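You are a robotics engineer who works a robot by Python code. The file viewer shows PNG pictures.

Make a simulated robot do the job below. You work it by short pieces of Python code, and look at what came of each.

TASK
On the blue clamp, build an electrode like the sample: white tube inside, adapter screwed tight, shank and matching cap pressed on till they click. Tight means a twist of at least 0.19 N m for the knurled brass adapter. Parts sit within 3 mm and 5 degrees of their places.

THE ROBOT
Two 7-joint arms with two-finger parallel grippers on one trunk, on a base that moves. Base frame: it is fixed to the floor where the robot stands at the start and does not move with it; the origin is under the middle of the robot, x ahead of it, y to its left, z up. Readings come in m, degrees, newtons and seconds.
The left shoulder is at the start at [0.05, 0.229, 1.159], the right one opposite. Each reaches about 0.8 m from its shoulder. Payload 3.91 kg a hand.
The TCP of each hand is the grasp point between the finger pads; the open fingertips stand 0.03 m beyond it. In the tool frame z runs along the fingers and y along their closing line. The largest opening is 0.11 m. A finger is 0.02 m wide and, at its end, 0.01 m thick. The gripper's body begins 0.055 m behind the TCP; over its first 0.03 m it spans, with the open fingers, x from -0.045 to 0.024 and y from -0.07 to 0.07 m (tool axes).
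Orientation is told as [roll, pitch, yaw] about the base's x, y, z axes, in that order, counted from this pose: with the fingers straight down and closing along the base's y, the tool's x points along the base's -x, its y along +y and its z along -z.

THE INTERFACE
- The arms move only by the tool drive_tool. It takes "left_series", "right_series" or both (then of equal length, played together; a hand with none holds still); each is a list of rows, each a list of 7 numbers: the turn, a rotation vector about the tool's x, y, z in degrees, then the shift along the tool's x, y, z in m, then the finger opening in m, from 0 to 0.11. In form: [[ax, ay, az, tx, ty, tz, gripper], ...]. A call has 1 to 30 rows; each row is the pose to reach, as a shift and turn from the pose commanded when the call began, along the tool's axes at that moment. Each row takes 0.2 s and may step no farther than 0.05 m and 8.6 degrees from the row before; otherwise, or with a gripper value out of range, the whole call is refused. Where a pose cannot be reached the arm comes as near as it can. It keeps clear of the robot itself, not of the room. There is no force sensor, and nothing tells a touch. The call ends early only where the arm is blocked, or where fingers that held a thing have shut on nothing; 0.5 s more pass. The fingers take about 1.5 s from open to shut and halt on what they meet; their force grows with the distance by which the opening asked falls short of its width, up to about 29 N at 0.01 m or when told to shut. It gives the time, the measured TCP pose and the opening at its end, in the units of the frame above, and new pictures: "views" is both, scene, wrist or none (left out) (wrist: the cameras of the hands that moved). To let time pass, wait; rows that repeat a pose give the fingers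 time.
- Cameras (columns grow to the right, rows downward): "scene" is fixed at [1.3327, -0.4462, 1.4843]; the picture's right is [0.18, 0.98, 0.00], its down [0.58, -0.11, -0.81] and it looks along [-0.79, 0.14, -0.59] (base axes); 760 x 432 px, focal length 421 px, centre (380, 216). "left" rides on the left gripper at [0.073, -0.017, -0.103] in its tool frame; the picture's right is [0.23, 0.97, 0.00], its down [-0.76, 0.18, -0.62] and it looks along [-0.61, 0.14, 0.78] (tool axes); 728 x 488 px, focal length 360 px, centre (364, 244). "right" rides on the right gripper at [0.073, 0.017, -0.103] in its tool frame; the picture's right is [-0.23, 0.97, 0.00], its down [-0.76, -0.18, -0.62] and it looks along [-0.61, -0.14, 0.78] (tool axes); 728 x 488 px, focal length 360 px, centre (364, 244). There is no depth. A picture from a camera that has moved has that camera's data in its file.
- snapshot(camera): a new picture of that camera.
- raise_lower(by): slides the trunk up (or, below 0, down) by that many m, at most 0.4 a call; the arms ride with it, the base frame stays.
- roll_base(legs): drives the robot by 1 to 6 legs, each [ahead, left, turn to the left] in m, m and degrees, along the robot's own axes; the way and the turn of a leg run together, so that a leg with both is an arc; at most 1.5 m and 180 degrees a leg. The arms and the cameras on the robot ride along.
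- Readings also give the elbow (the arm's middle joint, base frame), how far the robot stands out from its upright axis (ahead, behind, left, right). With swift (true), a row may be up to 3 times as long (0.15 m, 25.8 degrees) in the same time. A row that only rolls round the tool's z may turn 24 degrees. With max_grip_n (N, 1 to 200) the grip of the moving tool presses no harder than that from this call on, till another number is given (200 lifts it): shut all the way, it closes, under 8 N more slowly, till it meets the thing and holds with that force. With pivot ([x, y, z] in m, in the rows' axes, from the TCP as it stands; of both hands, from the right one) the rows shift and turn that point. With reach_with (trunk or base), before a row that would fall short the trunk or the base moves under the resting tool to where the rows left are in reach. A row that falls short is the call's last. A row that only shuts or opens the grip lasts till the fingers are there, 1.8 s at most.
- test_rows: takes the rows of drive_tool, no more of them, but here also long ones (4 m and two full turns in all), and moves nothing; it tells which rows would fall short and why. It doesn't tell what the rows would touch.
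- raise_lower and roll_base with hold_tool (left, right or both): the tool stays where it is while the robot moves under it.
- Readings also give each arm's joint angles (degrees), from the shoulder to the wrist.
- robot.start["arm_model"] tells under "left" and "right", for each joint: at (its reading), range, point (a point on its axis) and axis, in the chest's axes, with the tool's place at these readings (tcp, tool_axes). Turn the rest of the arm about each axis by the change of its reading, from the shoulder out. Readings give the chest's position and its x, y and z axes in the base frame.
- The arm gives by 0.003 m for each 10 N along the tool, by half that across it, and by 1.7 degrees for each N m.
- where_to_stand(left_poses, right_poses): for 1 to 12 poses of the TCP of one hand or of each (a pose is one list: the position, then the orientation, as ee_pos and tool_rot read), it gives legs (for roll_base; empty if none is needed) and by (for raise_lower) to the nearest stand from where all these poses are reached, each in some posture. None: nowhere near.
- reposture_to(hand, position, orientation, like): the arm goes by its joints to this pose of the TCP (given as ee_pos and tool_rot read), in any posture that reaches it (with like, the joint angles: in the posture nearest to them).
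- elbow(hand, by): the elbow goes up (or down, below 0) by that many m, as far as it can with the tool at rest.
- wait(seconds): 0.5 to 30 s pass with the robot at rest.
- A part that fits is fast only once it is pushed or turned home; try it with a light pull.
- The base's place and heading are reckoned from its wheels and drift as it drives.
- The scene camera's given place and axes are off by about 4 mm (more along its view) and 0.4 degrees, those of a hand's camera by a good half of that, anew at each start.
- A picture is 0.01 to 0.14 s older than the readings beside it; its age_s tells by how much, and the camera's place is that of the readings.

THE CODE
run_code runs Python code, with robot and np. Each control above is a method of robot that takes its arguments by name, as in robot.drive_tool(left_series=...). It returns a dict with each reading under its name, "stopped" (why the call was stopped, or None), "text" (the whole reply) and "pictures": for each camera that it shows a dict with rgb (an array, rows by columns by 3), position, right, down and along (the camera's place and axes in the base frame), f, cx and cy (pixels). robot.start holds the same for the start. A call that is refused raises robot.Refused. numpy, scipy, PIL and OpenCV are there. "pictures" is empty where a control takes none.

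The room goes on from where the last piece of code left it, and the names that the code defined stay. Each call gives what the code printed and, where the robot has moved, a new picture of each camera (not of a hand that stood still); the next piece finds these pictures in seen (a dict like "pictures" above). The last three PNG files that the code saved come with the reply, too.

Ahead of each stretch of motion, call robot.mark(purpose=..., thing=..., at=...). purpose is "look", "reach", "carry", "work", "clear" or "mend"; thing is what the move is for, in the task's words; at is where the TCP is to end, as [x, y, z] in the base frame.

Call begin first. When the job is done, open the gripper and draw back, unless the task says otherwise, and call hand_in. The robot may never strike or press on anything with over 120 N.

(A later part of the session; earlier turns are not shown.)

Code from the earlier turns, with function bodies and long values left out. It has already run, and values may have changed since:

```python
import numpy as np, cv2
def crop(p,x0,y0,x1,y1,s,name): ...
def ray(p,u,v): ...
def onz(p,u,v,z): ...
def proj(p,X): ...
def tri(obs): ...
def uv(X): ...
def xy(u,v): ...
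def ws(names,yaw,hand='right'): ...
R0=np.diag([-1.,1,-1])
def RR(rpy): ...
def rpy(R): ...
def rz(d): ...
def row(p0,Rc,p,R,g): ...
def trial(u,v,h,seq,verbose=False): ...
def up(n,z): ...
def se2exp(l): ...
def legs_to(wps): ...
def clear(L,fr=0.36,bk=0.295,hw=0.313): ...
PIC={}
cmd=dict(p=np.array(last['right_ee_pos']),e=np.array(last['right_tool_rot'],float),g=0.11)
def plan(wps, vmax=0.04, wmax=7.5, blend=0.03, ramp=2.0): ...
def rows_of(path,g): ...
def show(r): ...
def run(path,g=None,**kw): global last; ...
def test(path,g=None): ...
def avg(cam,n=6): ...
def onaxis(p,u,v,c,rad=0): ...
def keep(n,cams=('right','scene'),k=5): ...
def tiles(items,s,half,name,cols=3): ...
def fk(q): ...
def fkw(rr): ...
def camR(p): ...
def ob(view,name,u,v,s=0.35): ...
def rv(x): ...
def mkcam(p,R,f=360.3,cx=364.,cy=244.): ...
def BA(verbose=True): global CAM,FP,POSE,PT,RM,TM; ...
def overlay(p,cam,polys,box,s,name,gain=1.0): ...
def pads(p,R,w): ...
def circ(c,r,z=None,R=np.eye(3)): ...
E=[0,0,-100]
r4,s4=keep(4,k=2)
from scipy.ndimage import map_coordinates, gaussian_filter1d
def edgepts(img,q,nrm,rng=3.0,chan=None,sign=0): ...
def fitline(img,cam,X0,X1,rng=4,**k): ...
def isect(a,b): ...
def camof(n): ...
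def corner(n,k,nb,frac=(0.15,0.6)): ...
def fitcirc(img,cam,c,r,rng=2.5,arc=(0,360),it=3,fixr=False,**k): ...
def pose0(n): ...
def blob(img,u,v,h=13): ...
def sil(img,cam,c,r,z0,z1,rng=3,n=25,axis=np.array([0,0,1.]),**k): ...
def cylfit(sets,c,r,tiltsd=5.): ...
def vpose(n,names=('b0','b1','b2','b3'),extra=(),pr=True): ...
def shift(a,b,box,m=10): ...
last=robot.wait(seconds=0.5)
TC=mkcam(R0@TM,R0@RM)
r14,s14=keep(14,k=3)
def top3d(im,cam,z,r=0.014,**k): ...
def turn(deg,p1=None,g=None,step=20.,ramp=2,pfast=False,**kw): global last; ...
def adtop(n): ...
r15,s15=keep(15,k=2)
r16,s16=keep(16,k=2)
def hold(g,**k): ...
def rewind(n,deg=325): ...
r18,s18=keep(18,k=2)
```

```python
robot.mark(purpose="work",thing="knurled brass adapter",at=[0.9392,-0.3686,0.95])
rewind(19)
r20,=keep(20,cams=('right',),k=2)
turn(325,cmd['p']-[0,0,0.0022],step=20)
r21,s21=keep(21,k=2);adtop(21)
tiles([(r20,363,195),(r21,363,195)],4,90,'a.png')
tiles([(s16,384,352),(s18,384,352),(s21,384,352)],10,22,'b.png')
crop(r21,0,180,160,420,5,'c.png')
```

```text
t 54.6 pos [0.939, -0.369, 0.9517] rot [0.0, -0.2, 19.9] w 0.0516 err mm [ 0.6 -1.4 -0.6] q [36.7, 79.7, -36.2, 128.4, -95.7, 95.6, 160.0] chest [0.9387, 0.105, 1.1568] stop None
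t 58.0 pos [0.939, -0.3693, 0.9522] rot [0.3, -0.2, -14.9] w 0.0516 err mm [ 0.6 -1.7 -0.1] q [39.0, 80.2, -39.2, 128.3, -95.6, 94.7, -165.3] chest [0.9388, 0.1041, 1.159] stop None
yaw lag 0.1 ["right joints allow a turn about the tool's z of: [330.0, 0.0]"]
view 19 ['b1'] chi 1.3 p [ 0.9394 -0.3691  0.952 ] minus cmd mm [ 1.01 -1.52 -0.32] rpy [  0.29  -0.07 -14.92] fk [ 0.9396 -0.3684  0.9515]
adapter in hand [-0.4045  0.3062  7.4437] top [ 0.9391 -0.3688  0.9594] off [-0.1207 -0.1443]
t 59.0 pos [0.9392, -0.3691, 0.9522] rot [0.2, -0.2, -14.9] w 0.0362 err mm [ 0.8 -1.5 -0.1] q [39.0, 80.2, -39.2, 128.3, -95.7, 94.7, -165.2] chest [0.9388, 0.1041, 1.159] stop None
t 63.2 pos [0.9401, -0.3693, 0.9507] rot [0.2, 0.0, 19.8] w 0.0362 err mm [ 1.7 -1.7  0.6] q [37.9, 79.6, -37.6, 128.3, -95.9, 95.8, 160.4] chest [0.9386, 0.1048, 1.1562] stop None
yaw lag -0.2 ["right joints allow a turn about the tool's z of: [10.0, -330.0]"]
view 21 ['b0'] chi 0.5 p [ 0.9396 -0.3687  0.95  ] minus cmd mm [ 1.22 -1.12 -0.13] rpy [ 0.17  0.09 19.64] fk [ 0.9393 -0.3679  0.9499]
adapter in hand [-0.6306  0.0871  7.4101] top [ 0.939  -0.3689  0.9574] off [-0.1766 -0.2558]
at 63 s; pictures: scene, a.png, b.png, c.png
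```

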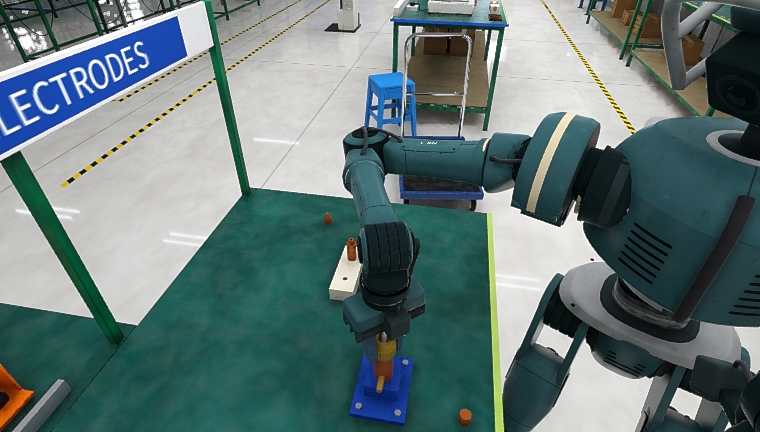

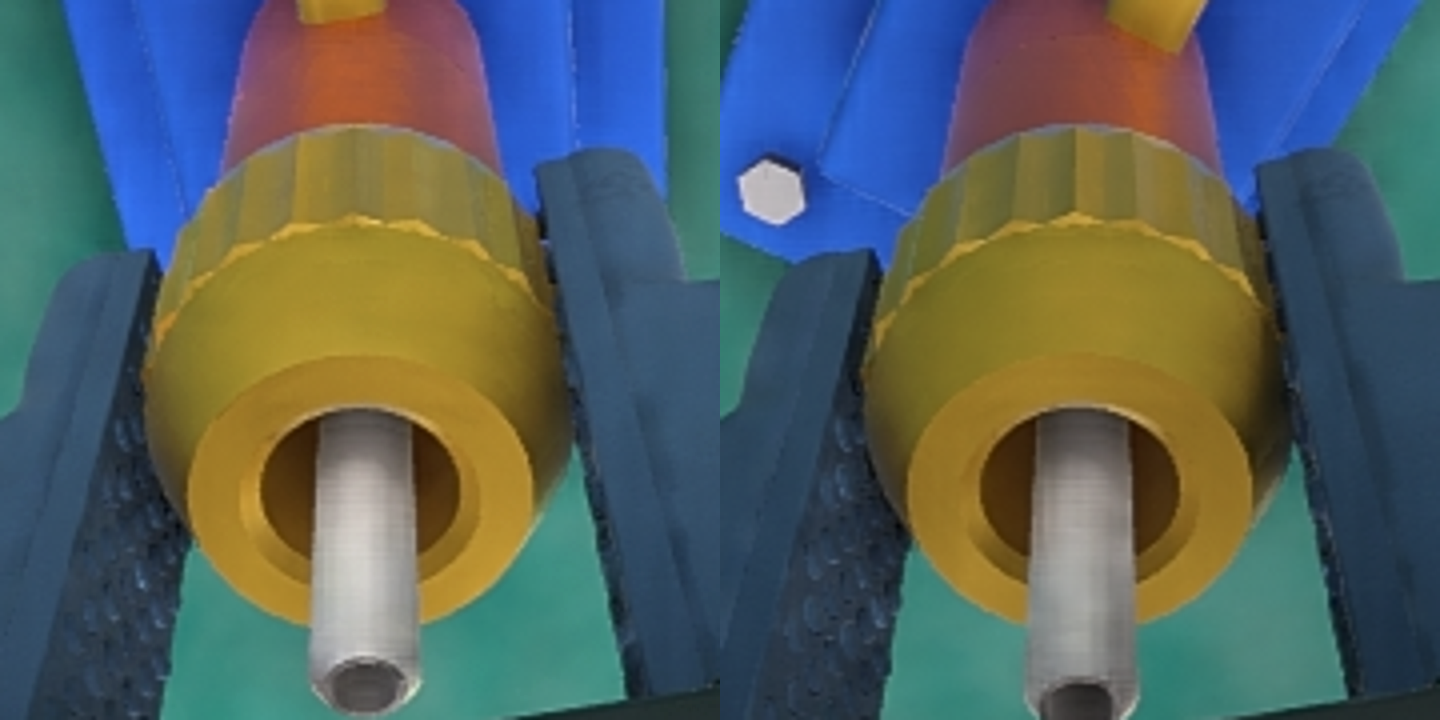

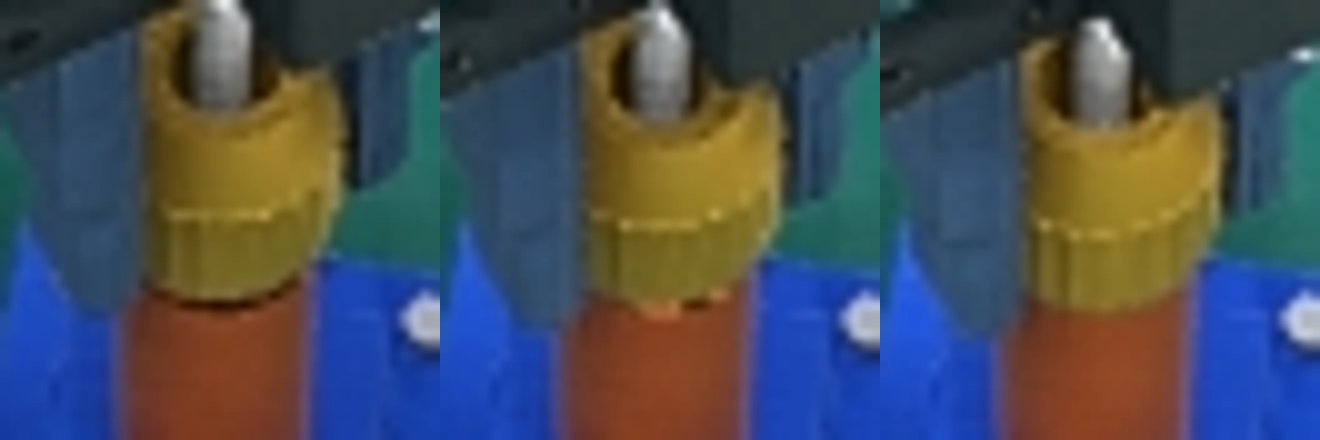

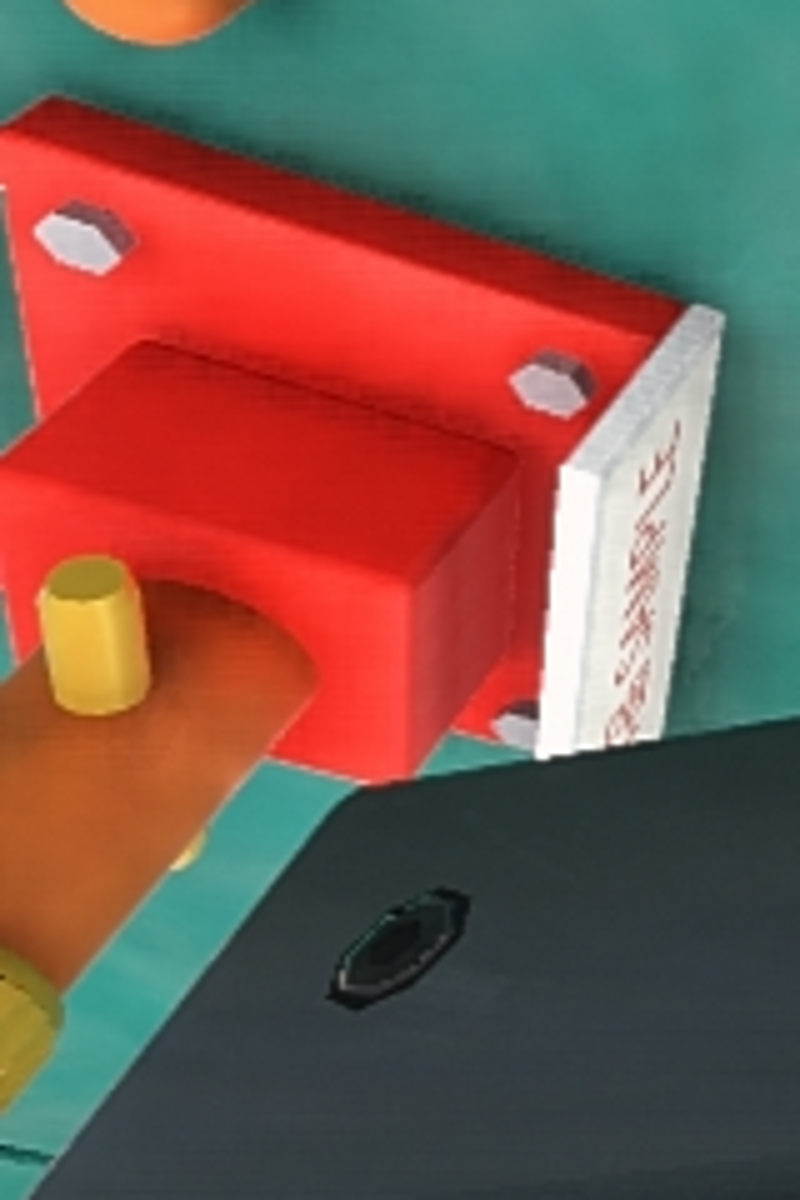

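```python
def knurl(n):
    # phase of the 24 ridges in the hand's frame (degrees, modulo 15)
    im=PIC[n]['pics']['right'];t=top3d(im,TC,[0,0,0.006],arc=(50,310));a=np.radians(np.linspace(125,215,360,endpoint=False));o=0
    for r_ in (0.0188,0.0191,0.0194):
        q=proj(TC,t+np.stack([r_*np.cos(a),r_*np.sin(a),0*a-0.0125],1));o=o+map_coordinates(im['rgb'][...,0],[q[:,1]-0.5,q[:,0]-0.5],order=1)
    o-=gaussian_filter1d(o,40);z=np.sum(o*np.exp(24j*a));return round(np.degrees(np.angle(z))/24,2),round(abs(z)/360,1)
print([knurl(n) for n in (13,14,15,16,17,18,19,20,21)])
robot.mark(purpose="work",thing="knurled brass adapter",at=[0.9392,-0.3686,0.948])
rewind(22,327)
keep(23,cams=('right',),k=2);k0=knurl(23)[0];n=24
for deg in (202,67,62):
    r=turn(deg,cmd['p']-[0,0,0.0021*deg/360],step=18)
    rr_,ss_=keep(n,k=2);adtop(n);k1=knurl(n)[0];print('knurl',k0,k1);n+=1
    lag=(r['right_tool_rot'][2]-cmd['e'][2]+180)%360-180
    if lag>0.6 or abs((k1-k0+7.5)%15-7.5)>2.5 or r['stopped']: break
    k0=k1
tiles([(PIC[23]['pics']['right'],363,195),(rr_,363,195)],4,90,'a.png')
tiles([(s18,384,352),(s21,384,352),(ss_,384,352)],10,22,'b.png')
```

```text
[(np.float64(5.51), np.float64(16.9)), (np.float64(5.44), np.float64(23.1)), (np.float64(-7.27), np.float64(28.0)), (np.float64(6.75), np.float64(27.0)), (np.float64(-2.63), np.float64(20.4)), (np.float64(-1.6), np.float64(35.3)), (np.float64(3.5), np.float64(25.2)), (np.float64(2.93), np.float64(21.9)), (np.float64(2.44), np.float64(29.5))]
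t 63.7 pos [0.94, -0.3697, 0.951] rot [0.0, 0.1, 20.0] w 0.0523 err mm [ 1.6 -2.1  0.9] q [37.9, 79.6, -37.5, 128.1, -95.9, 95.8, 159.8] chest [0.9385, 0.1046, 1.1562] stop None
t 67.1 pos [0.9397, -0.3692, 0.9491] rot [0.2, 0.0, -12.7] w 0.0523 err mm [ 1.3 -1.6 -1. ] q [39.6, 80.3, -40.3, 128.2, -95.9, 94.2, -167.3] chest [0.9394, 0.1042, 1.1604] stop None
yaw lag 0.3 ["right joints allow a turn about the tool's z of: [340.0, 0.0]"]
view 22 ['b1'] chi 1.7 p [ 0.9391 -0.3689  0.9504] minus cmd mm [ 0.72 -1.32  0.33] rpy [  0.23  -0.03 -12.79] fk [ 0.9404 -0.3688  0.9508]
adapter in hand [-0.4462  0.4445  7.9578] top [ 0.9388 -0.3684  0.9584] off [-0.4283  0.1915]
t 68.3 pos [0.9399, -0.369, 0.9492] rot [0.2, 0.0, -12.7] w 0.0367 err mm [ 1.5 -1.4 -0.9] q [39.6, 80.3, -40.3, 128.3, -95.9, 94.3, -167.3] chest [0.9394, 0.1042, 1.1604] stop None
t 71.5 pos [0.9394, -0.3685, 0.9488] rot [0.2, 0.0, 145.0] w 0.0363 err mm [ 1.   -0.9  -0.12] q [35.5, 79.0, -35.8, 128.3, -97.0, 95.8, 35.0] chest [0.9392, 0.1045, 1.1604] stop None
yaw lag 0.0 ["right joints allow a turn about the tool's z of: [130.0, -200.0]"]
view 24 ['b2'] chi 2.1 p [ 0.9388 -0.3683  0.949 ] minus cmd mm [ 0.36 -0.69  0.03] rpy [  0.18  -0.01 144.98] fk [ 0.9405 -0.3682  0.9498]
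adapter in hand [-0.4919  0.1171  7.7426] top [ 0.9391 -0.3687  0.9567] off [-0.0817 -0.0366]
knurl 5.67 6.31
t 73.0 pos [0.9396, -0.3685, 0.9485] rot [0.0, -0.2, 77.9] w 0.0363 err mm [ 1.2  -0.9  -0.03] q [37.4, 79.7, -38.2, 128.2, -96.4, 94.9, 101.9] chest [0.9395, 0.1045, 1.1604] stop None
yaw lag -0.1 ["right joints allow a turn about the tool's z of: [70.0, -270.0]"]
view 25 ['b1', 'b3'] chi 5.8 p [ 0.9392 -0.3685  0.9485] minus cmd mm [ 0.83 -0.86 -0.06] rpy [ 0.09 -0.14 78.01] fk [ 0.9401 -0.3679  0.949 ]
adapter in hand [-0.2313  0.0579  7.2572] top [ 0.9391 -0.3687  0.9557] off [-0.0664 -0.0769]
knurl 6.31 6.0
t 74.5 pos [0.9391, -0.3679, 0.9482] rot [0.1, -0.1, 16.1] w 0.0363 err mm [ 0.7  -0.3   0.03] q [35.9, 79.5, -36.6, 128.3, -96.6, 94.9, 163.8] chest [0.9394, 0.1042, 1.1604] stop None
yaw lag 0.1 ["right joints allow a turn about the tool's z of: [0.0, -330.0]"]
view 26 ['b0'] chi 4.0 p [ 0.9396 -0.3688  0.9481] minus cmd mm [ 1.17 -1.15 -0.04] rpy [ 0.13 -0.12 16.08] fk [ 0.9405 -0.3678  0.9486]
adapter in hand [-0.5101  0.1324  7.7963] top [ 0.939  -0.3688  0.9559] off [-0.1615 -0.1744]
knurl 6.0 5.22
at 74 s; pictures: scene, right, a.png, b.png
```

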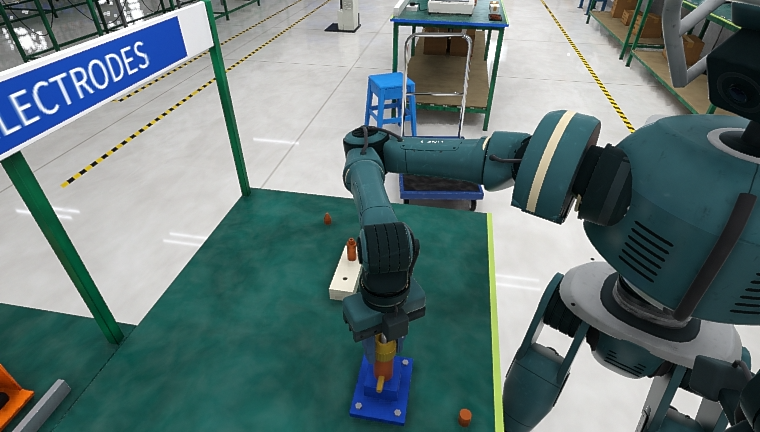

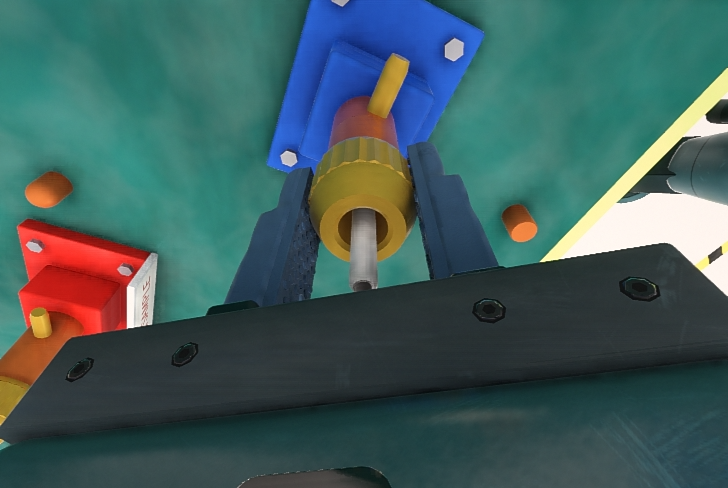

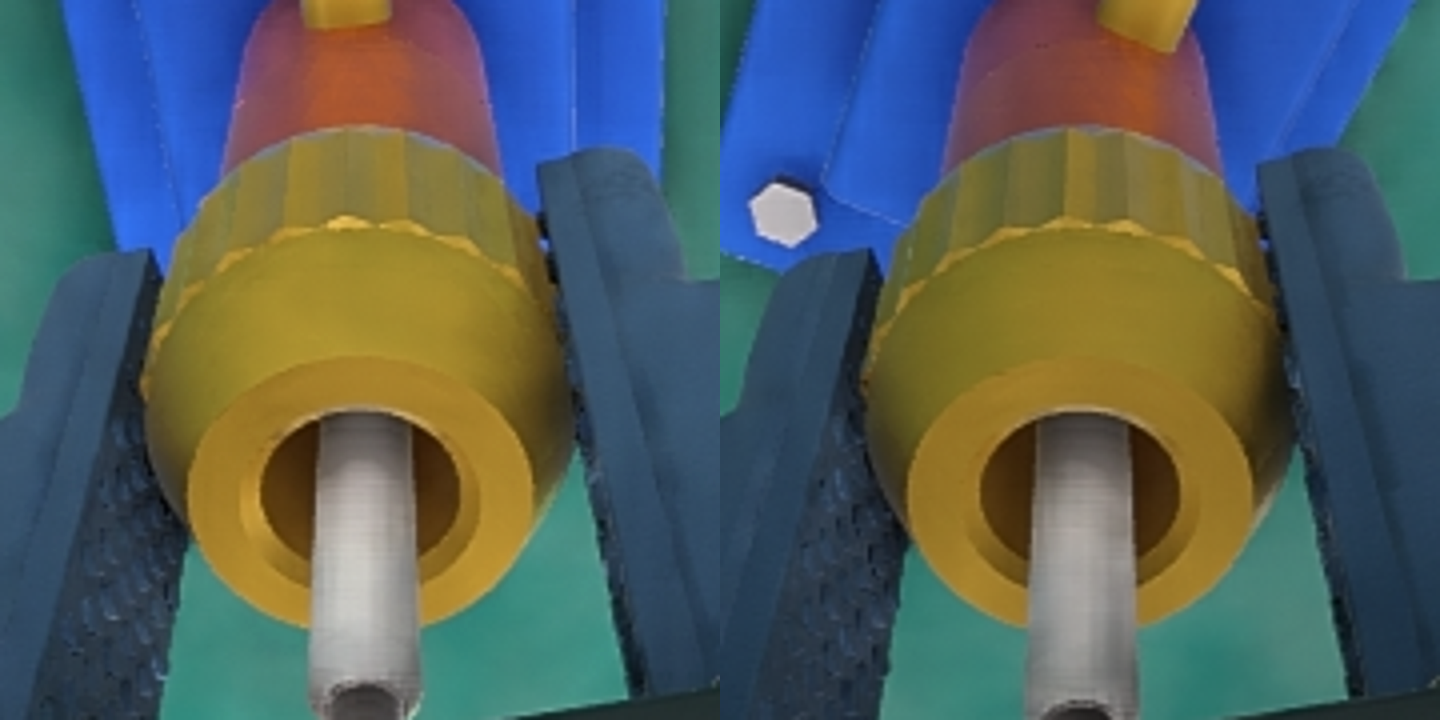

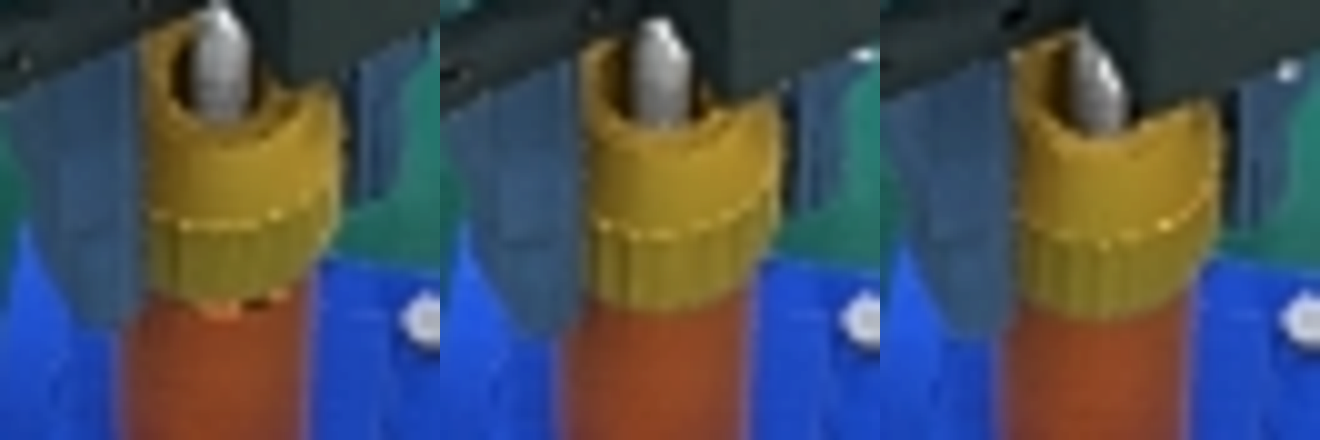

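```python
robot.mark(purpose="work",thing="knurled brass adapter",at=[0.9392,-0.3686,0.947])
rewind(27,314)
keep(28,cams=('right',),k=2);k0=knurl(28)[0];n=29
for deg in (112,52,52,52,46):
    r=turn(deg,cmd['p']-[0,0,0.002*deg/360],step=15)
    rr_,ss_=keep(n,k=2);adtop(n);k1=knurl(n)[0];print('knurl',k0,k1);n+=1
    lag=(r['right_tool_rot'][2]-cmd['e'][2]+180)%360-180
    if lag>0.5 or abs((k1-k0+7.5)%15-7.5)>2.5 or r['stopped']: break
    k0=k1
tiles([(PIC[28]['pics']['right'],363,195),(rr_,363,195)],4,90,'a.png')
tiles([(s21,384,352),(PIC[26]['pics']['scene'],384,352),(ss_,384,352)],10,22,'b.png')
```

```text
t 75.0 pos [0.9391, -0.368, 0.9482] rot [0.1, -0.2, 16.0] w 0.0512 err mm [ 0.7  -0.4   0.03] q [35.9, 79.5, -36.6, 128.3, -96.6, 94.9, 163.8] chest [0.9394, 0.1042, 1.1604] stop None
t 78.4 pos [0.9393, -0.3687, 0.9484] rot [0.2, 0.0, -29.7] w 0.0512 err mm [ 0.9  -1.1   0.23] q [38.0, 80.1, -38.9, 128.2, -96.2, 94.3, -150.5] chest [0.9394, 0.1042, 1.1604] stop None
yaw lag 0.3 ["right joints allow a turn about the tool's z of: [320.0, -20.0]"]
view 27 ['b1'] chi 3.4 p [ 0.9384 -0.3689  0.9487] minus cmd mm [ 0.04 -1.27  0.5 ] rpy [  0.27   0.07 -29.74] fk [ 0.94   -0.3686  0.9492]
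adapter in hand [-0.0288  0.6415  7.6856] top [ 0.9387 -0.3683  0.9564] off [-0.468   0.2785]
t 79.3 pos [0.9396, -0.3684, 0.9483] rot [0.1, -0.1, -30.1] w 0.0367 err mm [ 1.2  -0.8   0.13] q [38.0, 80.1, -39.0, 128.5, -96.5, 94.4, -149.9] chest [0.9394, 0.1041, 1.1604] stop None
t 81.7 pos [0.9389, -0.3684, 0.9476] rot [0.0, 0.0, -141.9] w 0.0367 err mm [ 0.5  -0.8   0.05] q [41.2, 80.6, -42.1, 128.4, -95.8, 94.0, -38.0] chest [0.9388, 0.1044, 1.1569] stop None
yaw lag 0.1 ["right joints allow a turn about the tool's z of: [210.0, -130.0]"]
view 29 ['b0', 'b3'] chi 3.4 p [ 0.9392 -0.3686  0.9475] minus cmd mm [ 0.8  -1.05 -0.  ] rpy [  -0.06    0.06 -141.93] fk [ 0.9393 -0.3679  0.9475]
adapter in hand [0.1981 0.0007 7.0587] top [ 0.939  -0.3688  0.9546] off [-0.1488 -0.1694]
knurl 6.28 6.6
t 83.3 pos [0.9393, -0.3687, 0.9474] rot [-0.1, 0.1, 166.5] w 0.0367 err mm [ 0.9  -1.1   0.14] q [40.0, 80.2, -40.8, 128.3, -96.1, 94.3, 13.6] chest [0.9384, 0.1044, 1.1569] stop None
yaw lag 0.5 ["right joints allow a turn about the tool's z of: [150.0, -180.0]"]
view 30 ['b2'] chi 2.2 p [ 0.9395 -0.3687  0.947 ] minus cmd mm [ 1.15 -1.14 -0.26] rpy [ -0.06   0.12 166.43] fk [ 0.9397 -0.3682  0.9469]
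adapter in hand [-2.7912  0.8566  9.1724] top [ 0.942  -0.3702  0.9562] off [ 2.8451 -1.6214]
knurl 6.6 -5.9
t 84.8 pos [0.9392, -0.3682, 0.9467] rot [0.0, 0.1, 114.7] w 0.0361 err mm [ 0.8  -0.6  -0.27] q [38.8, 80.1, -39.6, 128.4, -96.4, 94.4, 65.3] chest [0.9384, 0.1043, 1.1569] stop None
yaw lag 0.7 ["right joints allow a turn about the tool's z of: [100.0, -230.0]"]
view 31 ['b1', 'b2'] chi 2.4 p [ 0.939  -0.3685  0.9466] minus cmd mm [ 0.57 -0.89 -0.39] rpy [ -0.     0.12 114.71] fk [ 0.9394 -0.3684  0.9465]
adapter in hand [-0.3239 -0.0105  8.0786] top [ 0.9391 -0.3688  0.9547] off [-0.0877 -0.1547]
knurl -5.9 1.27
at 85 s; pictures: scene, right, a.png, b.png
```

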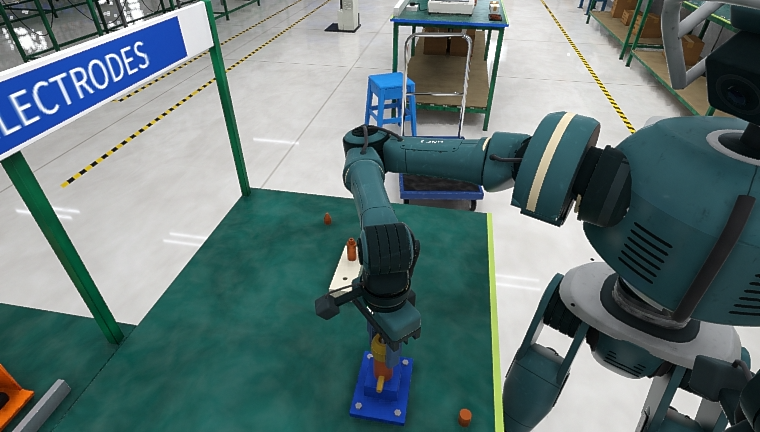

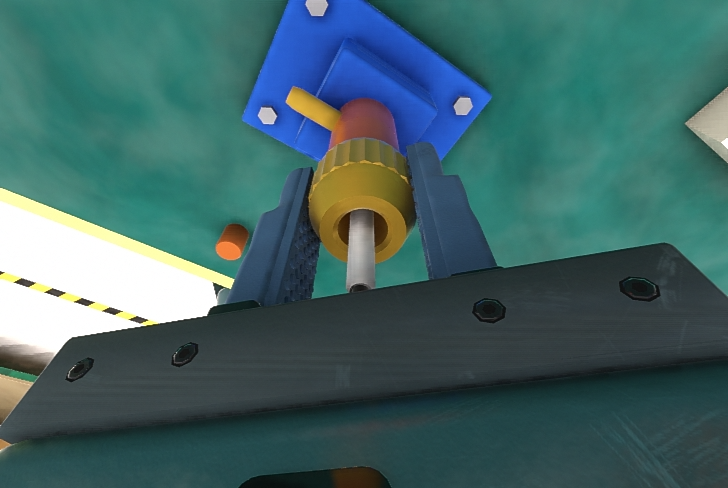

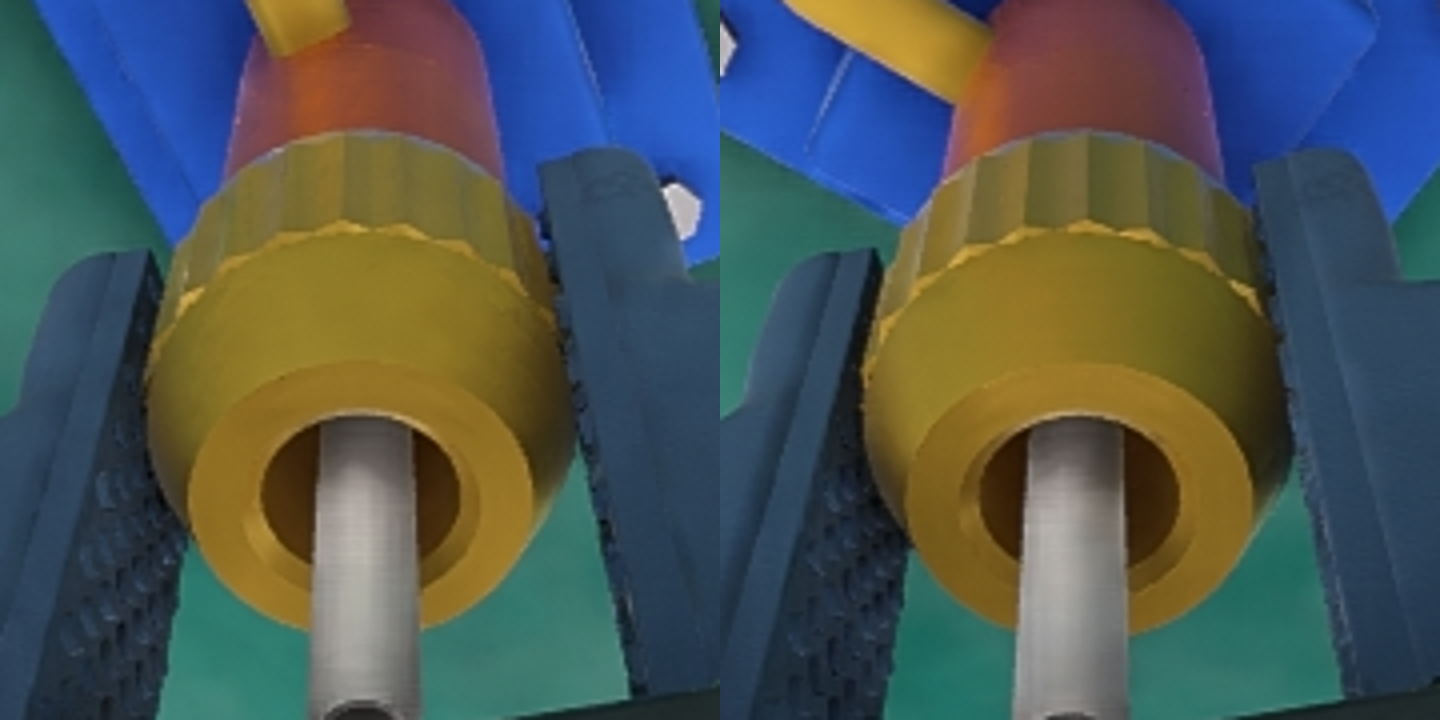

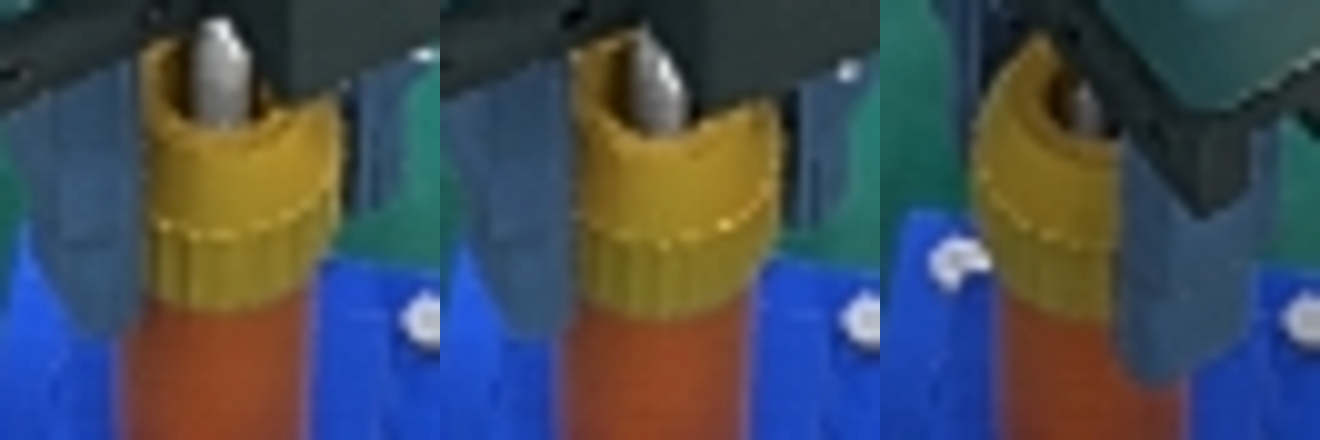

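```python
def knurlw(n):
    im=PIC[n]['pics']['right'];cam=CAM[n];y=rpy(POSE[n][1])[2];a=np.radians(y+np.linspace(125,215,360,endpoint=False));o=0
    for r_ in (0.0188,0.0191,0.0194):
        q=proj(cam,np.array([0.9391,-0.36875,0.9547])+np.stack([r_*np.cos(a),r_*np.sin(a),0*a-0.0125],1));o=o+map_coordinates(im['rgb'][...,0],[q[:,1]-0.5,q[:,0]-0.5],order=1)
    o-=gaussian_filter1d(o,40);z=np.sum(o*np.exp(24j*a));return round(np.degrees(np.angle(z))/24,2),round(abs(z)/360,1)
print([knurlw(n) for n in (29,30,31)])
tiles([(PIC[n]['pics']['scene'],384,352) for n in (29,30,31)],10,22,'b.png')
# shank's shape from the earlier views
sk=PT['shank']
overlay(r4,CAM[4],[circ(sk,0.0052),circ(sk,0.0062,0.8925),circ(sk,0.0085,0.8925),circ(sk,0.01,0.891),circ(sk,0.01,0.85)],(165,105,275,225),9,'a.png')
overlay(PIC[8]['pics']['right'],CAM[8],[circ(sk,0.0052),circ(sk,0.0062,0.8925),circ(sk,0.0085,0.8925),circ(sk,0.01,0.891),circ(sk,0.01,0.85)],(0,235,90,315),12,'c.png')
print(sk)
```

```text
[(np.float64(-0.3), np.float64(29.7)), (np.float64(-4.4), np.float64(28.6)), (np.float64(-4.03), np.float64(36.2))]
[ 0.6349 -0.3866  0.9043]
at 85 s; pictures: b.png, a.png, c.png
```

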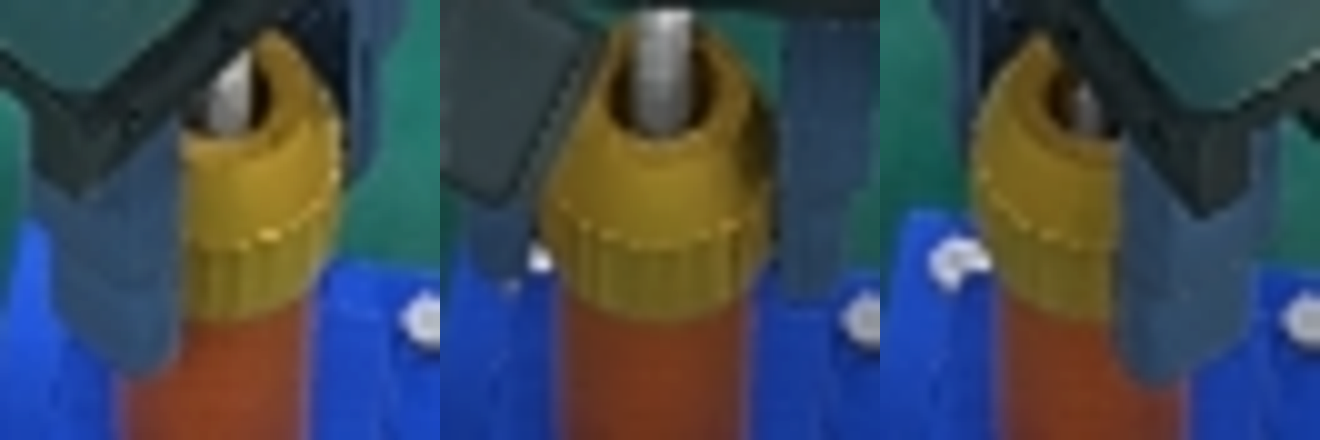

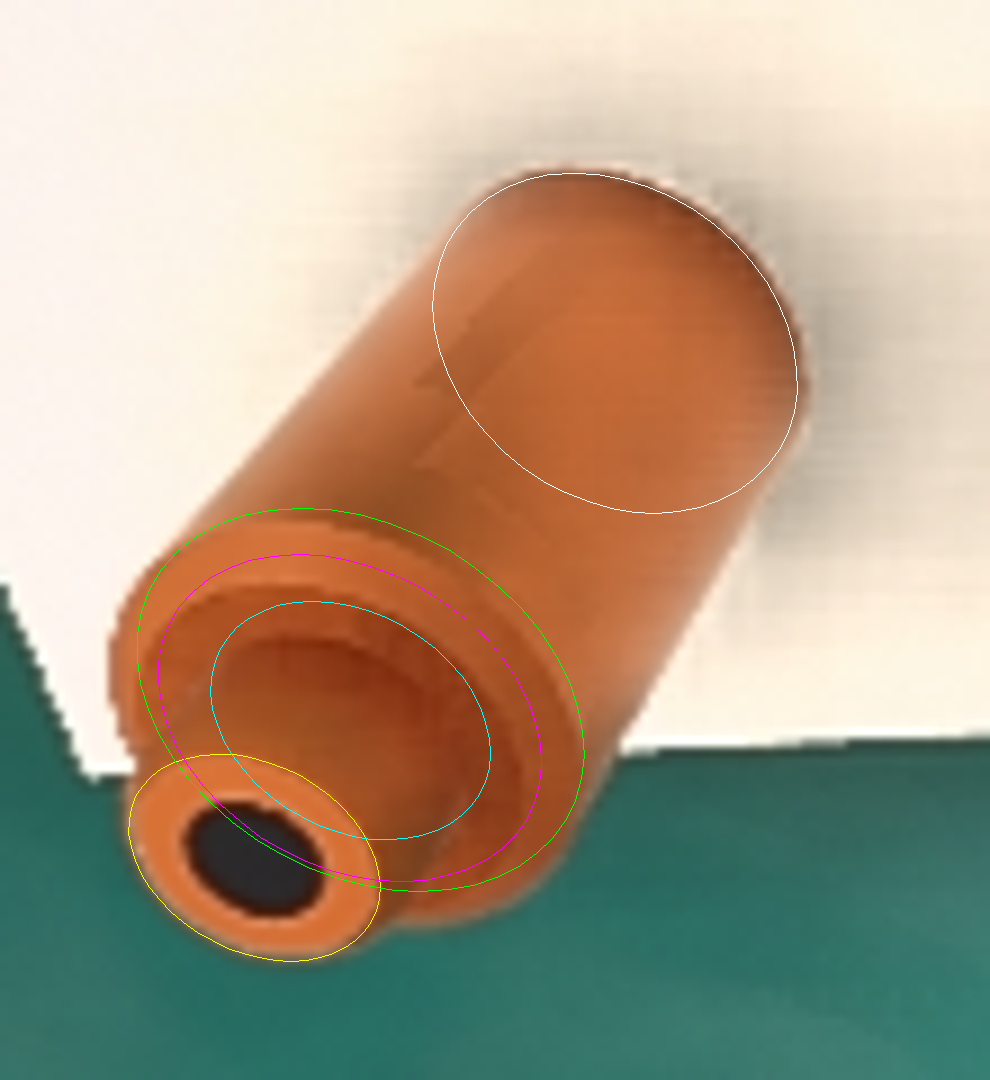

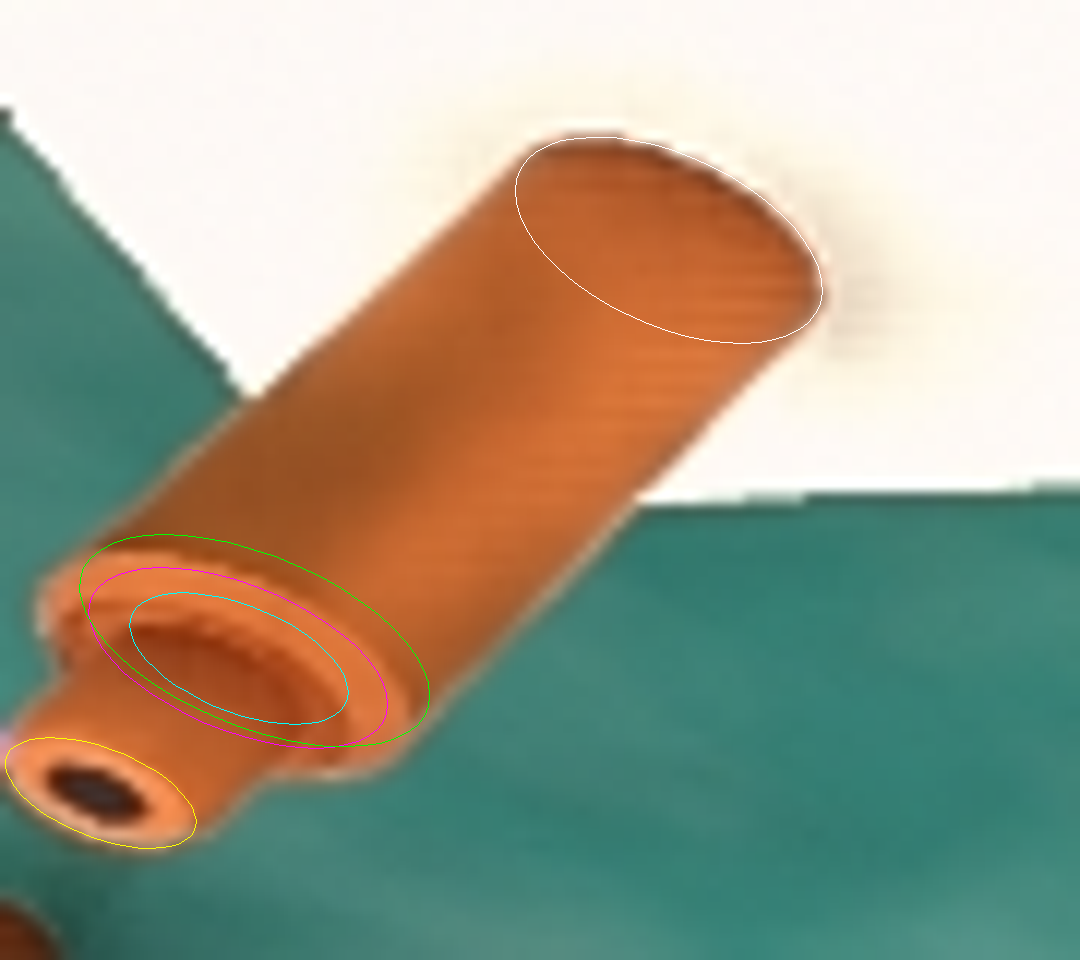

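```python
robot.mark(purpose="clear",thing="knurled brass adapter",at=[0.939,-0.368,1.04])
hold(0.052)
tg=sk[:2]+[0.0003,0.0012]
path=plan([([*cmd['p'][:2],1.055],[0,0,-205]),([*tg,1.02],[0,0,-112]),([*tg,0.95],E)],vmax=0.04,wmax=8.4,blend=[0.03,0.05],ramp=1);test(path,0.052)
robot.mark(purpose="reach",thing="shank",at=[float(sk[0]),float(sk[1]),0.898])
run(path,[0.052 if i<9 else 0.04 for i in range(len(path))])
r32,s32=keep(32,k=3)
c32=camof(32);c,rad,e=fitcirc(r32['rgb'],c32,sk,0.003,rng=4,chan=np.array([1,0,0]),sign=1);print(c,rad,e,pose0(32)[0])
crop(r32,280,70,460,230,6,'a.png');crop(s32,350,310,420,390,12,'b.png')
```

```text
t 85.3 pos [0.9392, -0.3682, 0.9468] rot [0.0, 0.0, 114.1] w 0.0515 err mm [ 0.8  -0.6  -0.17] q [38.8, 80.1, -39.6, 128.4, -96.4, 94.5, 65.9] chest [0.9384, 0.1043, 1.1569] stop None
19 every row is in reach
t 89.5 pos [0.6367, -0.3853, 0.95] rot [0.1, 0.1, -99.9] w 0.0401 err mm [1.53 0.1  0.  ] q [70.0, 135.0, -88.6, 119.4, -83.5, 72.0, -140.9] chest [0.9381, 0.1032, 1.1588] stop None
[ 0.635  -0.3865  0.9043] 0.0028812829047511674 0.03696296936526333 [ 0.6358 -0.3861  0.9489]
at 90 s; pictures: scene, right, a.png, b.png
```

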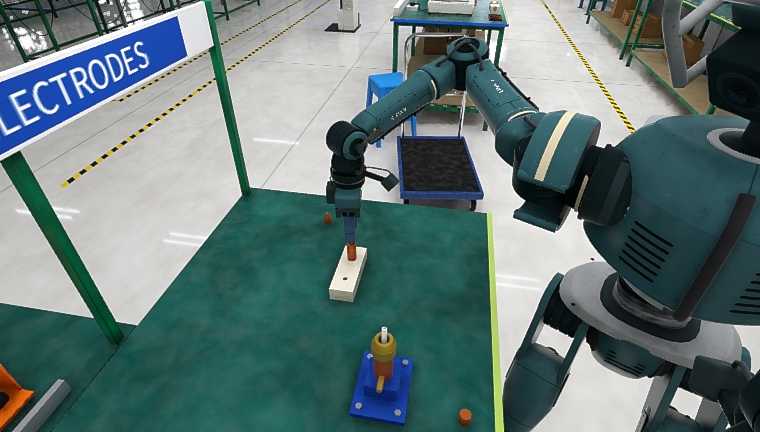

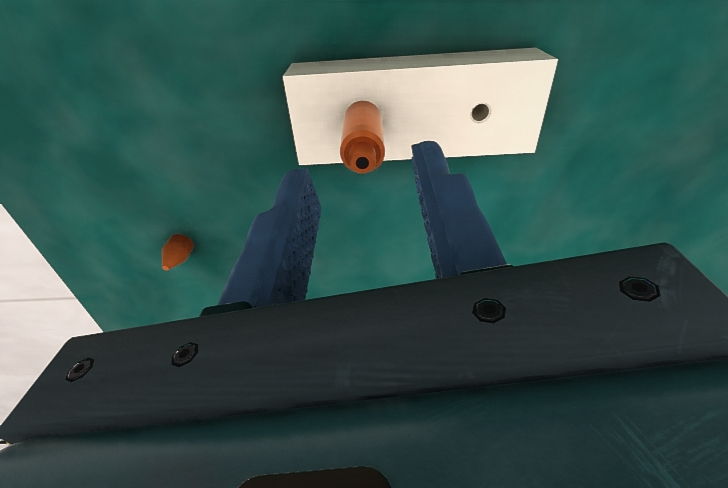

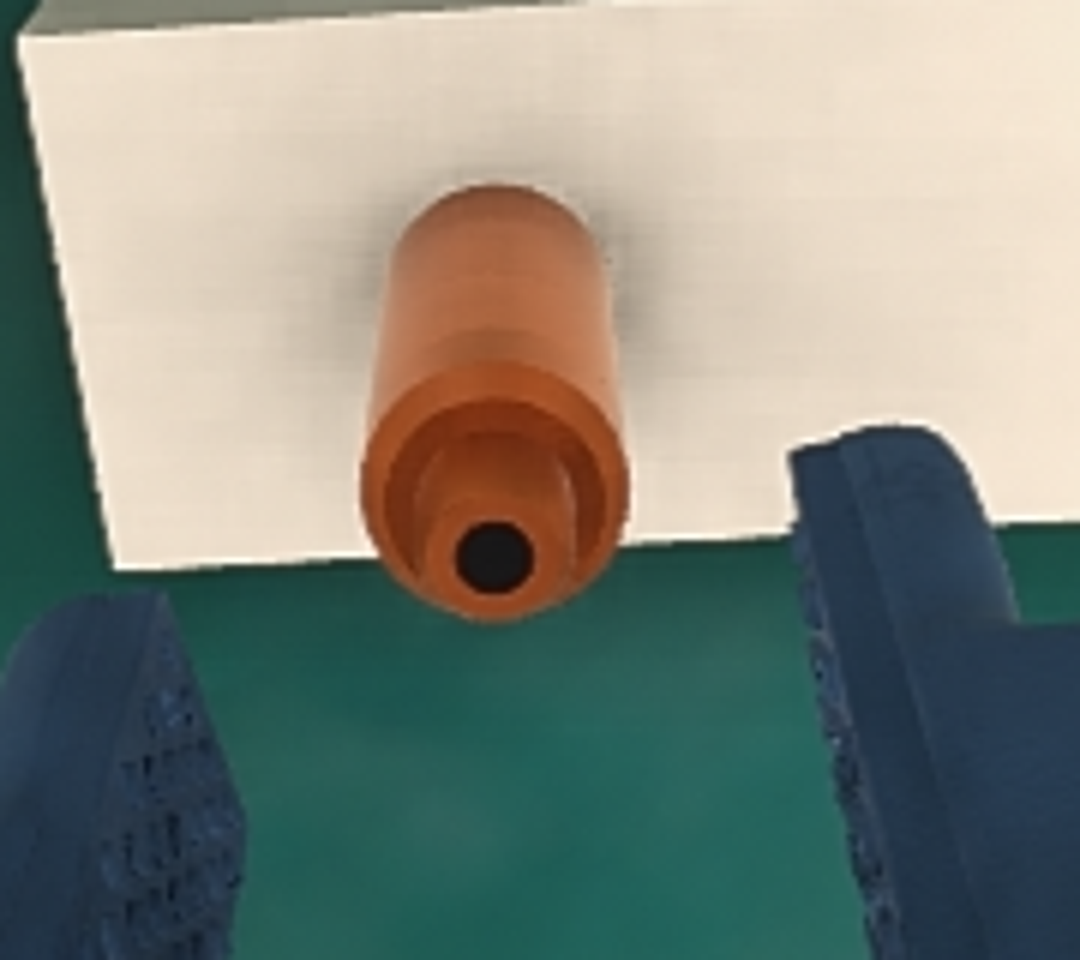

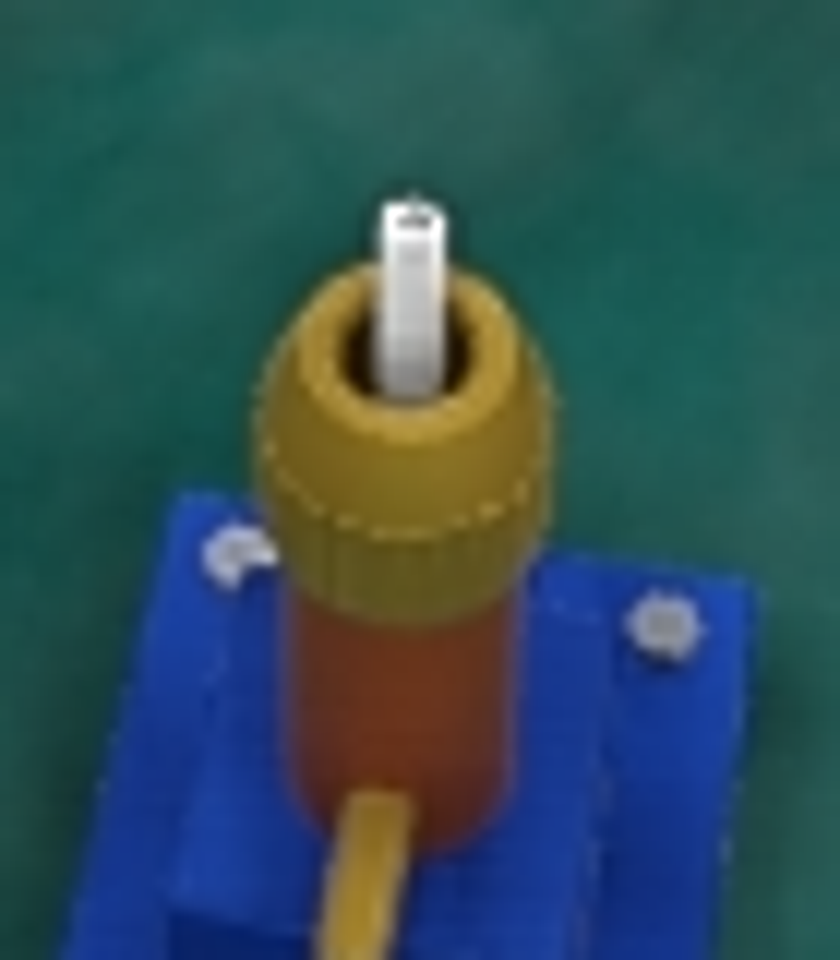

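```python
tg=cmd['p'][:2]+[-0.0008,-0.0004]
robot.mark(purpose="reach",thing="shank",at=[float(sk[0]),float(sk[1]),0.894])
run(plan([([*tg,0.8945],E)],vmax=0.02),0.034)
r33,s33=keep(33,k=3)
c33=camof(33);c,rad,e=fitcirc(r33['rgb'],c33,sk,0.003,rng=5,chan=np.array([1,0,0]),sign=1);p,R=pose0(33);print(c,rad,e,p,R.T@(c-p))
if np.linalg.norm((c-p)[:2])<0.002 and e<0.1:
    hold(0.0,max_grip_n=200)
    r34,s34=keep(34,k=3)
    print(fitcirc(r34['rgb'],camof(34),sk,0.003,rng=5,chan=np.array([1,0,0]),sign=1))
    tiles([(r33,363,175),(r34,363,175)],4,90,'a.png')
    H=np.array([0.9386,-0.3673])
    path=plan([([*tg,1.0],E),([*H,1.085],E),([*H,1.052],E)],vmax=0.04,blend=[0.06,0.04]);test(path);print(np.array(path)[:,:3])
```

```text
t 90.8 pos [0.6351, -0.3868, 0.8938] rot [0.1, 0.1, -100.0] w 0.0339 err mm [ 0.73 -1.   -0.7 ] q [69.7, 130.5, -98.7, 117.2, -88.7, 62.5, -139.0] chest [0.938, 0.1031, 1.1588] stop None
[ 0.6347 -0.3863  0.9043] 0.002929488014907616 0.0307435369627167 [ 0.6348 -0.3875  0.8929] [ 0.0012 -0.0003 -0.0114]
t 91.6 pos [0.6349, -0.3864, 0.8939] rot [0.1, 0.1, -100.0] w 0.0203 err mm [ 0.53 -0.6  -0.6 ] q [69.7, 130.6, -98.7, 117.3, -88.7, 62.5, -139.0] chest [0.938, 0.1032, 1.1588] stop None
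(array([ 0.6347, -0.3865,  0.9043]), np.float64(0.002951984934892182), np.float64(0.03255966607784533))
13 every row is in reach
[[ 0.6344 -0.3858  0.9075]
 [ 0.6344 -0.3858  0.9334]
 [ 0.6382 -0.3856  0.9719]
 [ 0.6615 -0.3842  1.0022]
 [ 0.6969 -0.382   1.0175]
 [ 0.7343 -0.3797  1.0279]
 [ 0.7717 -0.3774  1.0384]
 [ 0.8091 -0.3752  1.0488]
 [ 0.8466 -0.3729  1.0593]
 [ 0.884  -0.3706  1.0697]
 [ 0.9217 -0.3683  1.0784]
 [ 0.9386 -0.3673  1.065 ]
 [ 0.9386 -0.3673  1.052 ]]
at 92 s; pictures: scene, right, a.png
```

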